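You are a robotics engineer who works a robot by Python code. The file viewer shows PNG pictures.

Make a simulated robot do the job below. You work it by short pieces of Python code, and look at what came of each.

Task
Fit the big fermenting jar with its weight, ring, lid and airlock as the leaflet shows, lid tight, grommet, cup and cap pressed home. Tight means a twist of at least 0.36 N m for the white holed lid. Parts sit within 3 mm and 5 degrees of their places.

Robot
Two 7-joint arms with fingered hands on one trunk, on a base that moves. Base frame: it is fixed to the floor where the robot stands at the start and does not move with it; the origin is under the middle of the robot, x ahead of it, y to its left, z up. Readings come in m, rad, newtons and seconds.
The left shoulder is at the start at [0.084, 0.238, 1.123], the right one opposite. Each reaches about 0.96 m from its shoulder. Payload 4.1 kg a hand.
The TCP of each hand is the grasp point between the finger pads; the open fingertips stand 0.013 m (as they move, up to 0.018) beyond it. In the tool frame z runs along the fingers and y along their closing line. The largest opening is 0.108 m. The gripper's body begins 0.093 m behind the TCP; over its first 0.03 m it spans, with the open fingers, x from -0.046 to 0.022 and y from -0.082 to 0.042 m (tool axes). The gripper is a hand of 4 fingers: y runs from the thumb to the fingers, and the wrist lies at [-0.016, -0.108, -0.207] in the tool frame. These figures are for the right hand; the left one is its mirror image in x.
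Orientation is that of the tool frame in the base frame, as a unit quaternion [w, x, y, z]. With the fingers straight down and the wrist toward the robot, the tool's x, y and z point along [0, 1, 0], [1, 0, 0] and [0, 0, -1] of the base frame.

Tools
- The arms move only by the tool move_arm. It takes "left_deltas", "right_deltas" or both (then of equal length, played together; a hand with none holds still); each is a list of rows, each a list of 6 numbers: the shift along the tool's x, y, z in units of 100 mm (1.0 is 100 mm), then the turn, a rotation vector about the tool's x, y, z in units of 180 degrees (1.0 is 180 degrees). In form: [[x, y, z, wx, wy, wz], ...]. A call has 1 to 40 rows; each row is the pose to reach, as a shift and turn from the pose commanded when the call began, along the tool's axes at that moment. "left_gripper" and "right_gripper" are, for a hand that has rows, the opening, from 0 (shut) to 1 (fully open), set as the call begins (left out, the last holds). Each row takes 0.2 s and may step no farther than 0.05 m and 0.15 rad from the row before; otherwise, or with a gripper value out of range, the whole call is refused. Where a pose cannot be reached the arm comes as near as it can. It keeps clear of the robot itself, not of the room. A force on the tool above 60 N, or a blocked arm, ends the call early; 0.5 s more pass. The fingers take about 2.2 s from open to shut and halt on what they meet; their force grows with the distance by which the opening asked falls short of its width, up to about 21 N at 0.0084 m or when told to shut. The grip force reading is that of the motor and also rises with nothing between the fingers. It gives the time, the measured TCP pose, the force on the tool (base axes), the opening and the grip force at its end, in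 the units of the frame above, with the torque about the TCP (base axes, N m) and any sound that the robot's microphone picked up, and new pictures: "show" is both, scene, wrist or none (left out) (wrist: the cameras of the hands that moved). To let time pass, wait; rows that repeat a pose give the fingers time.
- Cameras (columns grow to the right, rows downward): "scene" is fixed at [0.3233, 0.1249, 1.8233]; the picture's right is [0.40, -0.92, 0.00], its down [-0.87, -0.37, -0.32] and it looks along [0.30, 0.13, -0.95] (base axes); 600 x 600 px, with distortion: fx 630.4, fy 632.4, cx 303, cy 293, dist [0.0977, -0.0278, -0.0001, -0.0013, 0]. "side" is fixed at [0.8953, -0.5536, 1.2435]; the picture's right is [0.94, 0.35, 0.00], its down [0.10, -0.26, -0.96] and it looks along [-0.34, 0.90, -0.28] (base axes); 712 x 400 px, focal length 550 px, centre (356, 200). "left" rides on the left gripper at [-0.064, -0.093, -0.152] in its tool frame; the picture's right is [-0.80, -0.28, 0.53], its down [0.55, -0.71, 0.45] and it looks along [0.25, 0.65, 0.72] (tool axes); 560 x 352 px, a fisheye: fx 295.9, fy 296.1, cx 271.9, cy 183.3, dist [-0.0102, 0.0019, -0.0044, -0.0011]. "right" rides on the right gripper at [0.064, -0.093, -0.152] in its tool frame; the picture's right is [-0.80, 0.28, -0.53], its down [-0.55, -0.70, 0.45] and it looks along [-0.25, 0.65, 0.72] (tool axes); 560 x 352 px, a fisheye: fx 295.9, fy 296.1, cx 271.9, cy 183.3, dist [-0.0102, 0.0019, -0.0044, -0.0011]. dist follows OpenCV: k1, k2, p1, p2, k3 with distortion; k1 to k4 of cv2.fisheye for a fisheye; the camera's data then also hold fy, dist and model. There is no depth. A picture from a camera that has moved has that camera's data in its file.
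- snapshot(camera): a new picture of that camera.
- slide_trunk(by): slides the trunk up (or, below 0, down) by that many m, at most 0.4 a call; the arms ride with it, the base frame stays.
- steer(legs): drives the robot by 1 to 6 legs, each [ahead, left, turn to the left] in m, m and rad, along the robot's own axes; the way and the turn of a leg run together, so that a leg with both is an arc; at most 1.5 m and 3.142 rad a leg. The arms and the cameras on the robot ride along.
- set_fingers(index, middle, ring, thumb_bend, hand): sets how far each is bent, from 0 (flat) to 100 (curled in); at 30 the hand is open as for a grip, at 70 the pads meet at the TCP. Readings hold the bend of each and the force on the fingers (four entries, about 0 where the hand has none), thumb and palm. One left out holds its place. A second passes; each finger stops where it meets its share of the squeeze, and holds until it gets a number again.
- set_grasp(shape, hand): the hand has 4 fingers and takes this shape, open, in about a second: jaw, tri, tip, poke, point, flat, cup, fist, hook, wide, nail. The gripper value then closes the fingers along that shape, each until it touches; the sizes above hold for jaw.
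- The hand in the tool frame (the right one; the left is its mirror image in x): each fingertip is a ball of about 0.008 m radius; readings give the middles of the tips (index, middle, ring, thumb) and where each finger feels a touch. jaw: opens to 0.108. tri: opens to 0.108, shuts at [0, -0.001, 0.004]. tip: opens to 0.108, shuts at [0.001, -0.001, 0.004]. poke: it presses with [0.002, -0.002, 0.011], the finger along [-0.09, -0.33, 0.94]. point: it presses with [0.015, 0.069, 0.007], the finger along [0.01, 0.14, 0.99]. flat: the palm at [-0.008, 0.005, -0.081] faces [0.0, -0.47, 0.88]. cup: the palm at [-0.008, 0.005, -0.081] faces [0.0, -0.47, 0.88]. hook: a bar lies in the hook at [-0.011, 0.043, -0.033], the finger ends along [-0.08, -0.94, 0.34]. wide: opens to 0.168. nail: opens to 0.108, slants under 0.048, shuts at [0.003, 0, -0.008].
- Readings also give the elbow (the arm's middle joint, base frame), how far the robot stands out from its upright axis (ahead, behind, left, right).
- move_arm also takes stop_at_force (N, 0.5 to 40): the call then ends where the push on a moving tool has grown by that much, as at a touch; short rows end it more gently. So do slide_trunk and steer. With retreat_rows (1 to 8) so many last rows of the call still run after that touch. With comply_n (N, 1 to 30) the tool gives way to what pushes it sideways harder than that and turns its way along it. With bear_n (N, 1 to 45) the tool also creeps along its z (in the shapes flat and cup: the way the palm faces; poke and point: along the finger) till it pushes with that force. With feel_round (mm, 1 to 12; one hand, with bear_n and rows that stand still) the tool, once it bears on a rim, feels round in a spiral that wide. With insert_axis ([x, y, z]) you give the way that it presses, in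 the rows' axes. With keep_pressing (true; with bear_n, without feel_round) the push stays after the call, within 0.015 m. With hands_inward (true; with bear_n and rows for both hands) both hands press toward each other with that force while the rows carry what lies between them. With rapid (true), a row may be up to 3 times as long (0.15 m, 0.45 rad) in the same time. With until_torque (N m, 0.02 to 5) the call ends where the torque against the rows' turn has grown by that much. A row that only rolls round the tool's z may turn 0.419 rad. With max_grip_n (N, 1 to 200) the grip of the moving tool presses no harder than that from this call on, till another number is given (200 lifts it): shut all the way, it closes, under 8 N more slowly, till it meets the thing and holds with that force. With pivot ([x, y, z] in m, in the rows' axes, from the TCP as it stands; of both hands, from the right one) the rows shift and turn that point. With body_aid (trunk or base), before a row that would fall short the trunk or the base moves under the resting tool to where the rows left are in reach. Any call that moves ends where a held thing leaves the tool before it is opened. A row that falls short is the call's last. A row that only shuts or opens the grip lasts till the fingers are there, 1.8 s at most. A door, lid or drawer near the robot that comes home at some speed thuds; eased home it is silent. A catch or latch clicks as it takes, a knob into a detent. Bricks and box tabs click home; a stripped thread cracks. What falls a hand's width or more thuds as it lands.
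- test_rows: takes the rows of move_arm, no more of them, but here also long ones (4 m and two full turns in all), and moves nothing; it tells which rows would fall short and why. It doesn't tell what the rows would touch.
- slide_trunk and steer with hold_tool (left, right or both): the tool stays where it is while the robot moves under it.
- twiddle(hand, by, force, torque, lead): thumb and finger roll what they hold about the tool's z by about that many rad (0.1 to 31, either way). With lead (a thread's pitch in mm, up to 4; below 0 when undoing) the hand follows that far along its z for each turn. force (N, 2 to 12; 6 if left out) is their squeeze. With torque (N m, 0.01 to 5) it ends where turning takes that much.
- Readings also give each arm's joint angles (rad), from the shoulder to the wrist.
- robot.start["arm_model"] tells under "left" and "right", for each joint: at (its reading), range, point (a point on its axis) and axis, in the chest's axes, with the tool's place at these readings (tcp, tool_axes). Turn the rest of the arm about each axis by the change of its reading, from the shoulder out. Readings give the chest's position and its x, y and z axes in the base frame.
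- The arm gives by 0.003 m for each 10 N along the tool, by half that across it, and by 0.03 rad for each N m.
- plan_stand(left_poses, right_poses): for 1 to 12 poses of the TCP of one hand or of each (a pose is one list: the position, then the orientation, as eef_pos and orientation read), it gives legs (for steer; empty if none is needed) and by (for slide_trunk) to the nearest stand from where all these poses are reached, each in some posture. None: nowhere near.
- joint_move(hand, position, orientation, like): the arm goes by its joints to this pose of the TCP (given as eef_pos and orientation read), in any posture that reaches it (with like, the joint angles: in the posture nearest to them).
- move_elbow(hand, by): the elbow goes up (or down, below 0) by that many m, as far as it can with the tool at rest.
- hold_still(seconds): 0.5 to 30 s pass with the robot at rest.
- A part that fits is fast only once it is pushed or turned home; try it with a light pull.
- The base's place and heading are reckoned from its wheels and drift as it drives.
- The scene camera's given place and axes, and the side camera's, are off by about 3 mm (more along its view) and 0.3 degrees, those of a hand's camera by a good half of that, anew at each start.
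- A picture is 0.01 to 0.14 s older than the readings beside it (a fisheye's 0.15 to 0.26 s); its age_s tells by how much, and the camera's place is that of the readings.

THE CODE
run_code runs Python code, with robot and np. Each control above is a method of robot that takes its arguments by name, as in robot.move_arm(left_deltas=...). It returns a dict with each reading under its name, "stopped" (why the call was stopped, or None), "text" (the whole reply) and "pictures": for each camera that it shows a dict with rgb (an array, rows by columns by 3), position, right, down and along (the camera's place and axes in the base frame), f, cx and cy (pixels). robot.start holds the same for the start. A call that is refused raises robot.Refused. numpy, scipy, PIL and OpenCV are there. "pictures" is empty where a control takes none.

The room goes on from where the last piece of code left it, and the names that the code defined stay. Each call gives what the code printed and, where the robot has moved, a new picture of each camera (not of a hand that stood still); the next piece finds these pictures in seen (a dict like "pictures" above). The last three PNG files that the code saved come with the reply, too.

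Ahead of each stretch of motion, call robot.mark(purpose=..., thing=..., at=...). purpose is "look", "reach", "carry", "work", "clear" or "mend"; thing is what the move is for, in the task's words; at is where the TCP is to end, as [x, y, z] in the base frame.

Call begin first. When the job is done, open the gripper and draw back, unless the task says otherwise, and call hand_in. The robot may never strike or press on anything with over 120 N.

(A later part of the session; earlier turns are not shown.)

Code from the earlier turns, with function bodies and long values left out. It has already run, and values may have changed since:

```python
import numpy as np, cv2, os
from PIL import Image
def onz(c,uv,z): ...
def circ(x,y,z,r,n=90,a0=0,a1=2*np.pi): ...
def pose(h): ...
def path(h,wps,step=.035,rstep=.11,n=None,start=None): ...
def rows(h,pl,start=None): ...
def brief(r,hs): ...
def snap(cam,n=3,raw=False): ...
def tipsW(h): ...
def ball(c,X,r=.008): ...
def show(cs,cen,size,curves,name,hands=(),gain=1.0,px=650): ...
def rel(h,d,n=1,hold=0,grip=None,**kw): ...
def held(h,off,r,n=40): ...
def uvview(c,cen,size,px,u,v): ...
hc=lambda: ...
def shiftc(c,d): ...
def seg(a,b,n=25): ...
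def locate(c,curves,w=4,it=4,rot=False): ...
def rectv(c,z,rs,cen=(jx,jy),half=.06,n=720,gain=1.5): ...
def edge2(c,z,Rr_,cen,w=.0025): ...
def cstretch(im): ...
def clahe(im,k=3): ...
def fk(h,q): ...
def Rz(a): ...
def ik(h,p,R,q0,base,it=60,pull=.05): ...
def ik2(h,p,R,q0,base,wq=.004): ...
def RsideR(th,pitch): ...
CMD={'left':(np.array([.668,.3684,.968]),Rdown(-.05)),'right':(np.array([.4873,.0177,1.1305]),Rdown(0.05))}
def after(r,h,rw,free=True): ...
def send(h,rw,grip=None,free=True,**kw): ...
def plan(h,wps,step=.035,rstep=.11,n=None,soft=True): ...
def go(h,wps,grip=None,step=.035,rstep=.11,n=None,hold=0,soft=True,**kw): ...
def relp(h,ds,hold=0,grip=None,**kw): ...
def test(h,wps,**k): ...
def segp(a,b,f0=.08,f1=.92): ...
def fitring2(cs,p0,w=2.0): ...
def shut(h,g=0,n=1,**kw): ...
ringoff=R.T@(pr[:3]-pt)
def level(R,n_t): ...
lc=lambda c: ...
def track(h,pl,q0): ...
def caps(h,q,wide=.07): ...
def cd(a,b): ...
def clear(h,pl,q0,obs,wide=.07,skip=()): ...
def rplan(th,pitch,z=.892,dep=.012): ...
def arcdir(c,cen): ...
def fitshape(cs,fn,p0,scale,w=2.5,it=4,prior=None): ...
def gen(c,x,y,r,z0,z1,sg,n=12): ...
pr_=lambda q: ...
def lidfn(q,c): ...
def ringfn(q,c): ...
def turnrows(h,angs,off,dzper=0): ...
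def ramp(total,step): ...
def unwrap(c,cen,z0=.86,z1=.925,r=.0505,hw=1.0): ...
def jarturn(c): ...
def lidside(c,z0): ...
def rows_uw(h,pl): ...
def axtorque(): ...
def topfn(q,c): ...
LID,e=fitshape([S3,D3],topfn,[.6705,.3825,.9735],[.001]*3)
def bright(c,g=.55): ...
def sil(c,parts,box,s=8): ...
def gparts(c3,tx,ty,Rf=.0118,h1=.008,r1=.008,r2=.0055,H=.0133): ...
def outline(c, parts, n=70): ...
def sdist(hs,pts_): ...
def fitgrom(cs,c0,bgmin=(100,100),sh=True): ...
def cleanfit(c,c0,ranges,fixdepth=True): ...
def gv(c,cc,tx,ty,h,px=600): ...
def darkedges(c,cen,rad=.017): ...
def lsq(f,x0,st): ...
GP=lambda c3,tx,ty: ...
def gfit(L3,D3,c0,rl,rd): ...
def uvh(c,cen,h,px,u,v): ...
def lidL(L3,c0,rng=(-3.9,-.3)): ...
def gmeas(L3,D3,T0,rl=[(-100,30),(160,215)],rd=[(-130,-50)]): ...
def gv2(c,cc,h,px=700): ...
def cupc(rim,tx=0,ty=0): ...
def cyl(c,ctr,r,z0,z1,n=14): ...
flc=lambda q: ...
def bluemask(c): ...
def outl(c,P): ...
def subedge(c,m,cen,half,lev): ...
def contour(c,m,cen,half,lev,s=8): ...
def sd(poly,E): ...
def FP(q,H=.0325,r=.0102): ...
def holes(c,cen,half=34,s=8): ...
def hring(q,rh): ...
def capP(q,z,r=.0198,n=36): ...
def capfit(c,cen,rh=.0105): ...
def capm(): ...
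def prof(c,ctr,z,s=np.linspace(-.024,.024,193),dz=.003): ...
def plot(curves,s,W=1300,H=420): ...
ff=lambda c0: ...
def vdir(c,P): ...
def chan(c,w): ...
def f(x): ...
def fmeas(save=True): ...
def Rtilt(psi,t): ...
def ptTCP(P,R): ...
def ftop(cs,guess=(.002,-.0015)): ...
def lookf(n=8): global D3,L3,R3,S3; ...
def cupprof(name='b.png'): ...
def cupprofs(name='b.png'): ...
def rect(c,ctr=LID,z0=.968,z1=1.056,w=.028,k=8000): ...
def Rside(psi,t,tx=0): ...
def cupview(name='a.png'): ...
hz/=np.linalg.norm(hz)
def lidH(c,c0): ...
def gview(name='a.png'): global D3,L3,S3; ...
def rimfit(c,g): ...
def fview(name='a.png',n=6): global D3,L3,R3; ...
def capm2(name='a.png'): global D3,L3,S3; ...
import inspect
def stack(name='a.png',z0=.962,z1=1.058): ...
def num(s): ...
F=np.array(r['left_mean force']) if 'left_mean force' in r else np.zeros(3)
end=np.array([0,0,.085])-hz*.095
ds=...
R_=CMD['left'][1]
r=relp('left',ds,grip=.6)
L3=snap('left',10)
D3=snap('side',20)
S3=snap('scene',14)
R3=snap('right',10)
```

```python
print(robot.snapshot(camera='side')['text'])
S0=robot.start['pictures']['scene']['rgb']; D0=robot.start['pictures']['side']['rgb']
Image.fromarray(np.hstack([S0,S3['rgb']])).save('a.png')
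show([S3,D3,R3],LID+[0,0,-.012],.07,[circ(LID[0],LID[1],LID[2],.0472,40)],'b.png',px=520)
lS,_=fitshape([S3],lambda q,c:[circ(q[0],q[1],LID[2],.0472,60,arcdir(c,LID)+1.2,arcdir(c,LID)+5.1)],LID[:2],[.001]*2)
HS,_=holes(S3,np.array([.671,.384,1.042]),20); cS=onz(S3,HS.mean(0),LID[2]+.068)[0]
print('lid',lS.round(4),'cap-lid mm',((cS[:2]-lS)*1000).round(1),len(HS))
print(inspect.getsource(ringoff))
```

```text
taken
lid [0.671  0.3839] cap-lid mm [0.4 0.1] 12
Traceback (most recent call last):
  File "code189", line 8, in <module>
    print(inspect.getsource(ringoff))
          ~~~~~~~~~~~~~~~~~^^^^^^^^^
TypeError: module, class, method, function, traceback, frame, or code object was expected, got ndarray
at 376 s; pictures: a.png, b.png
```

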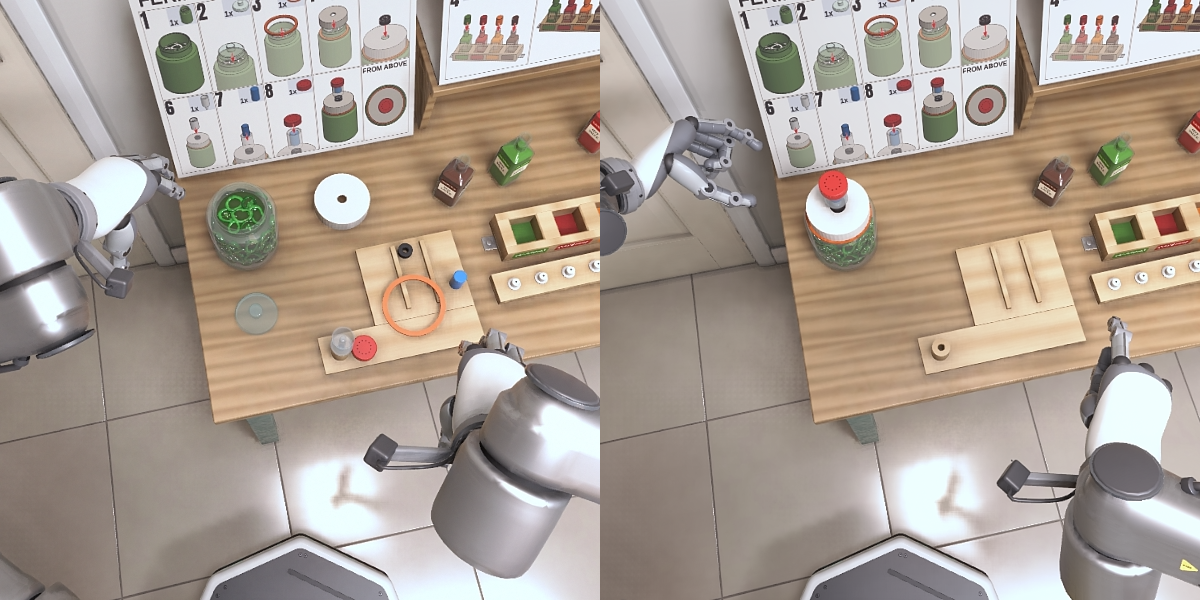

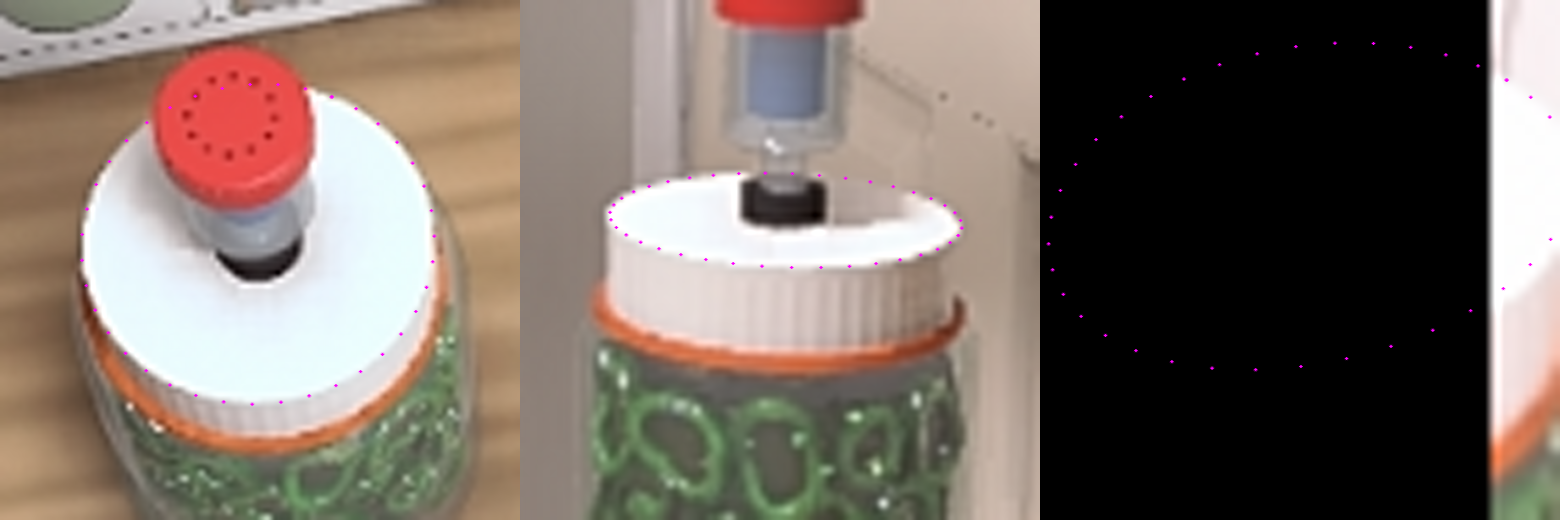

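Request:
hand_in()

```text
Handed in.
```

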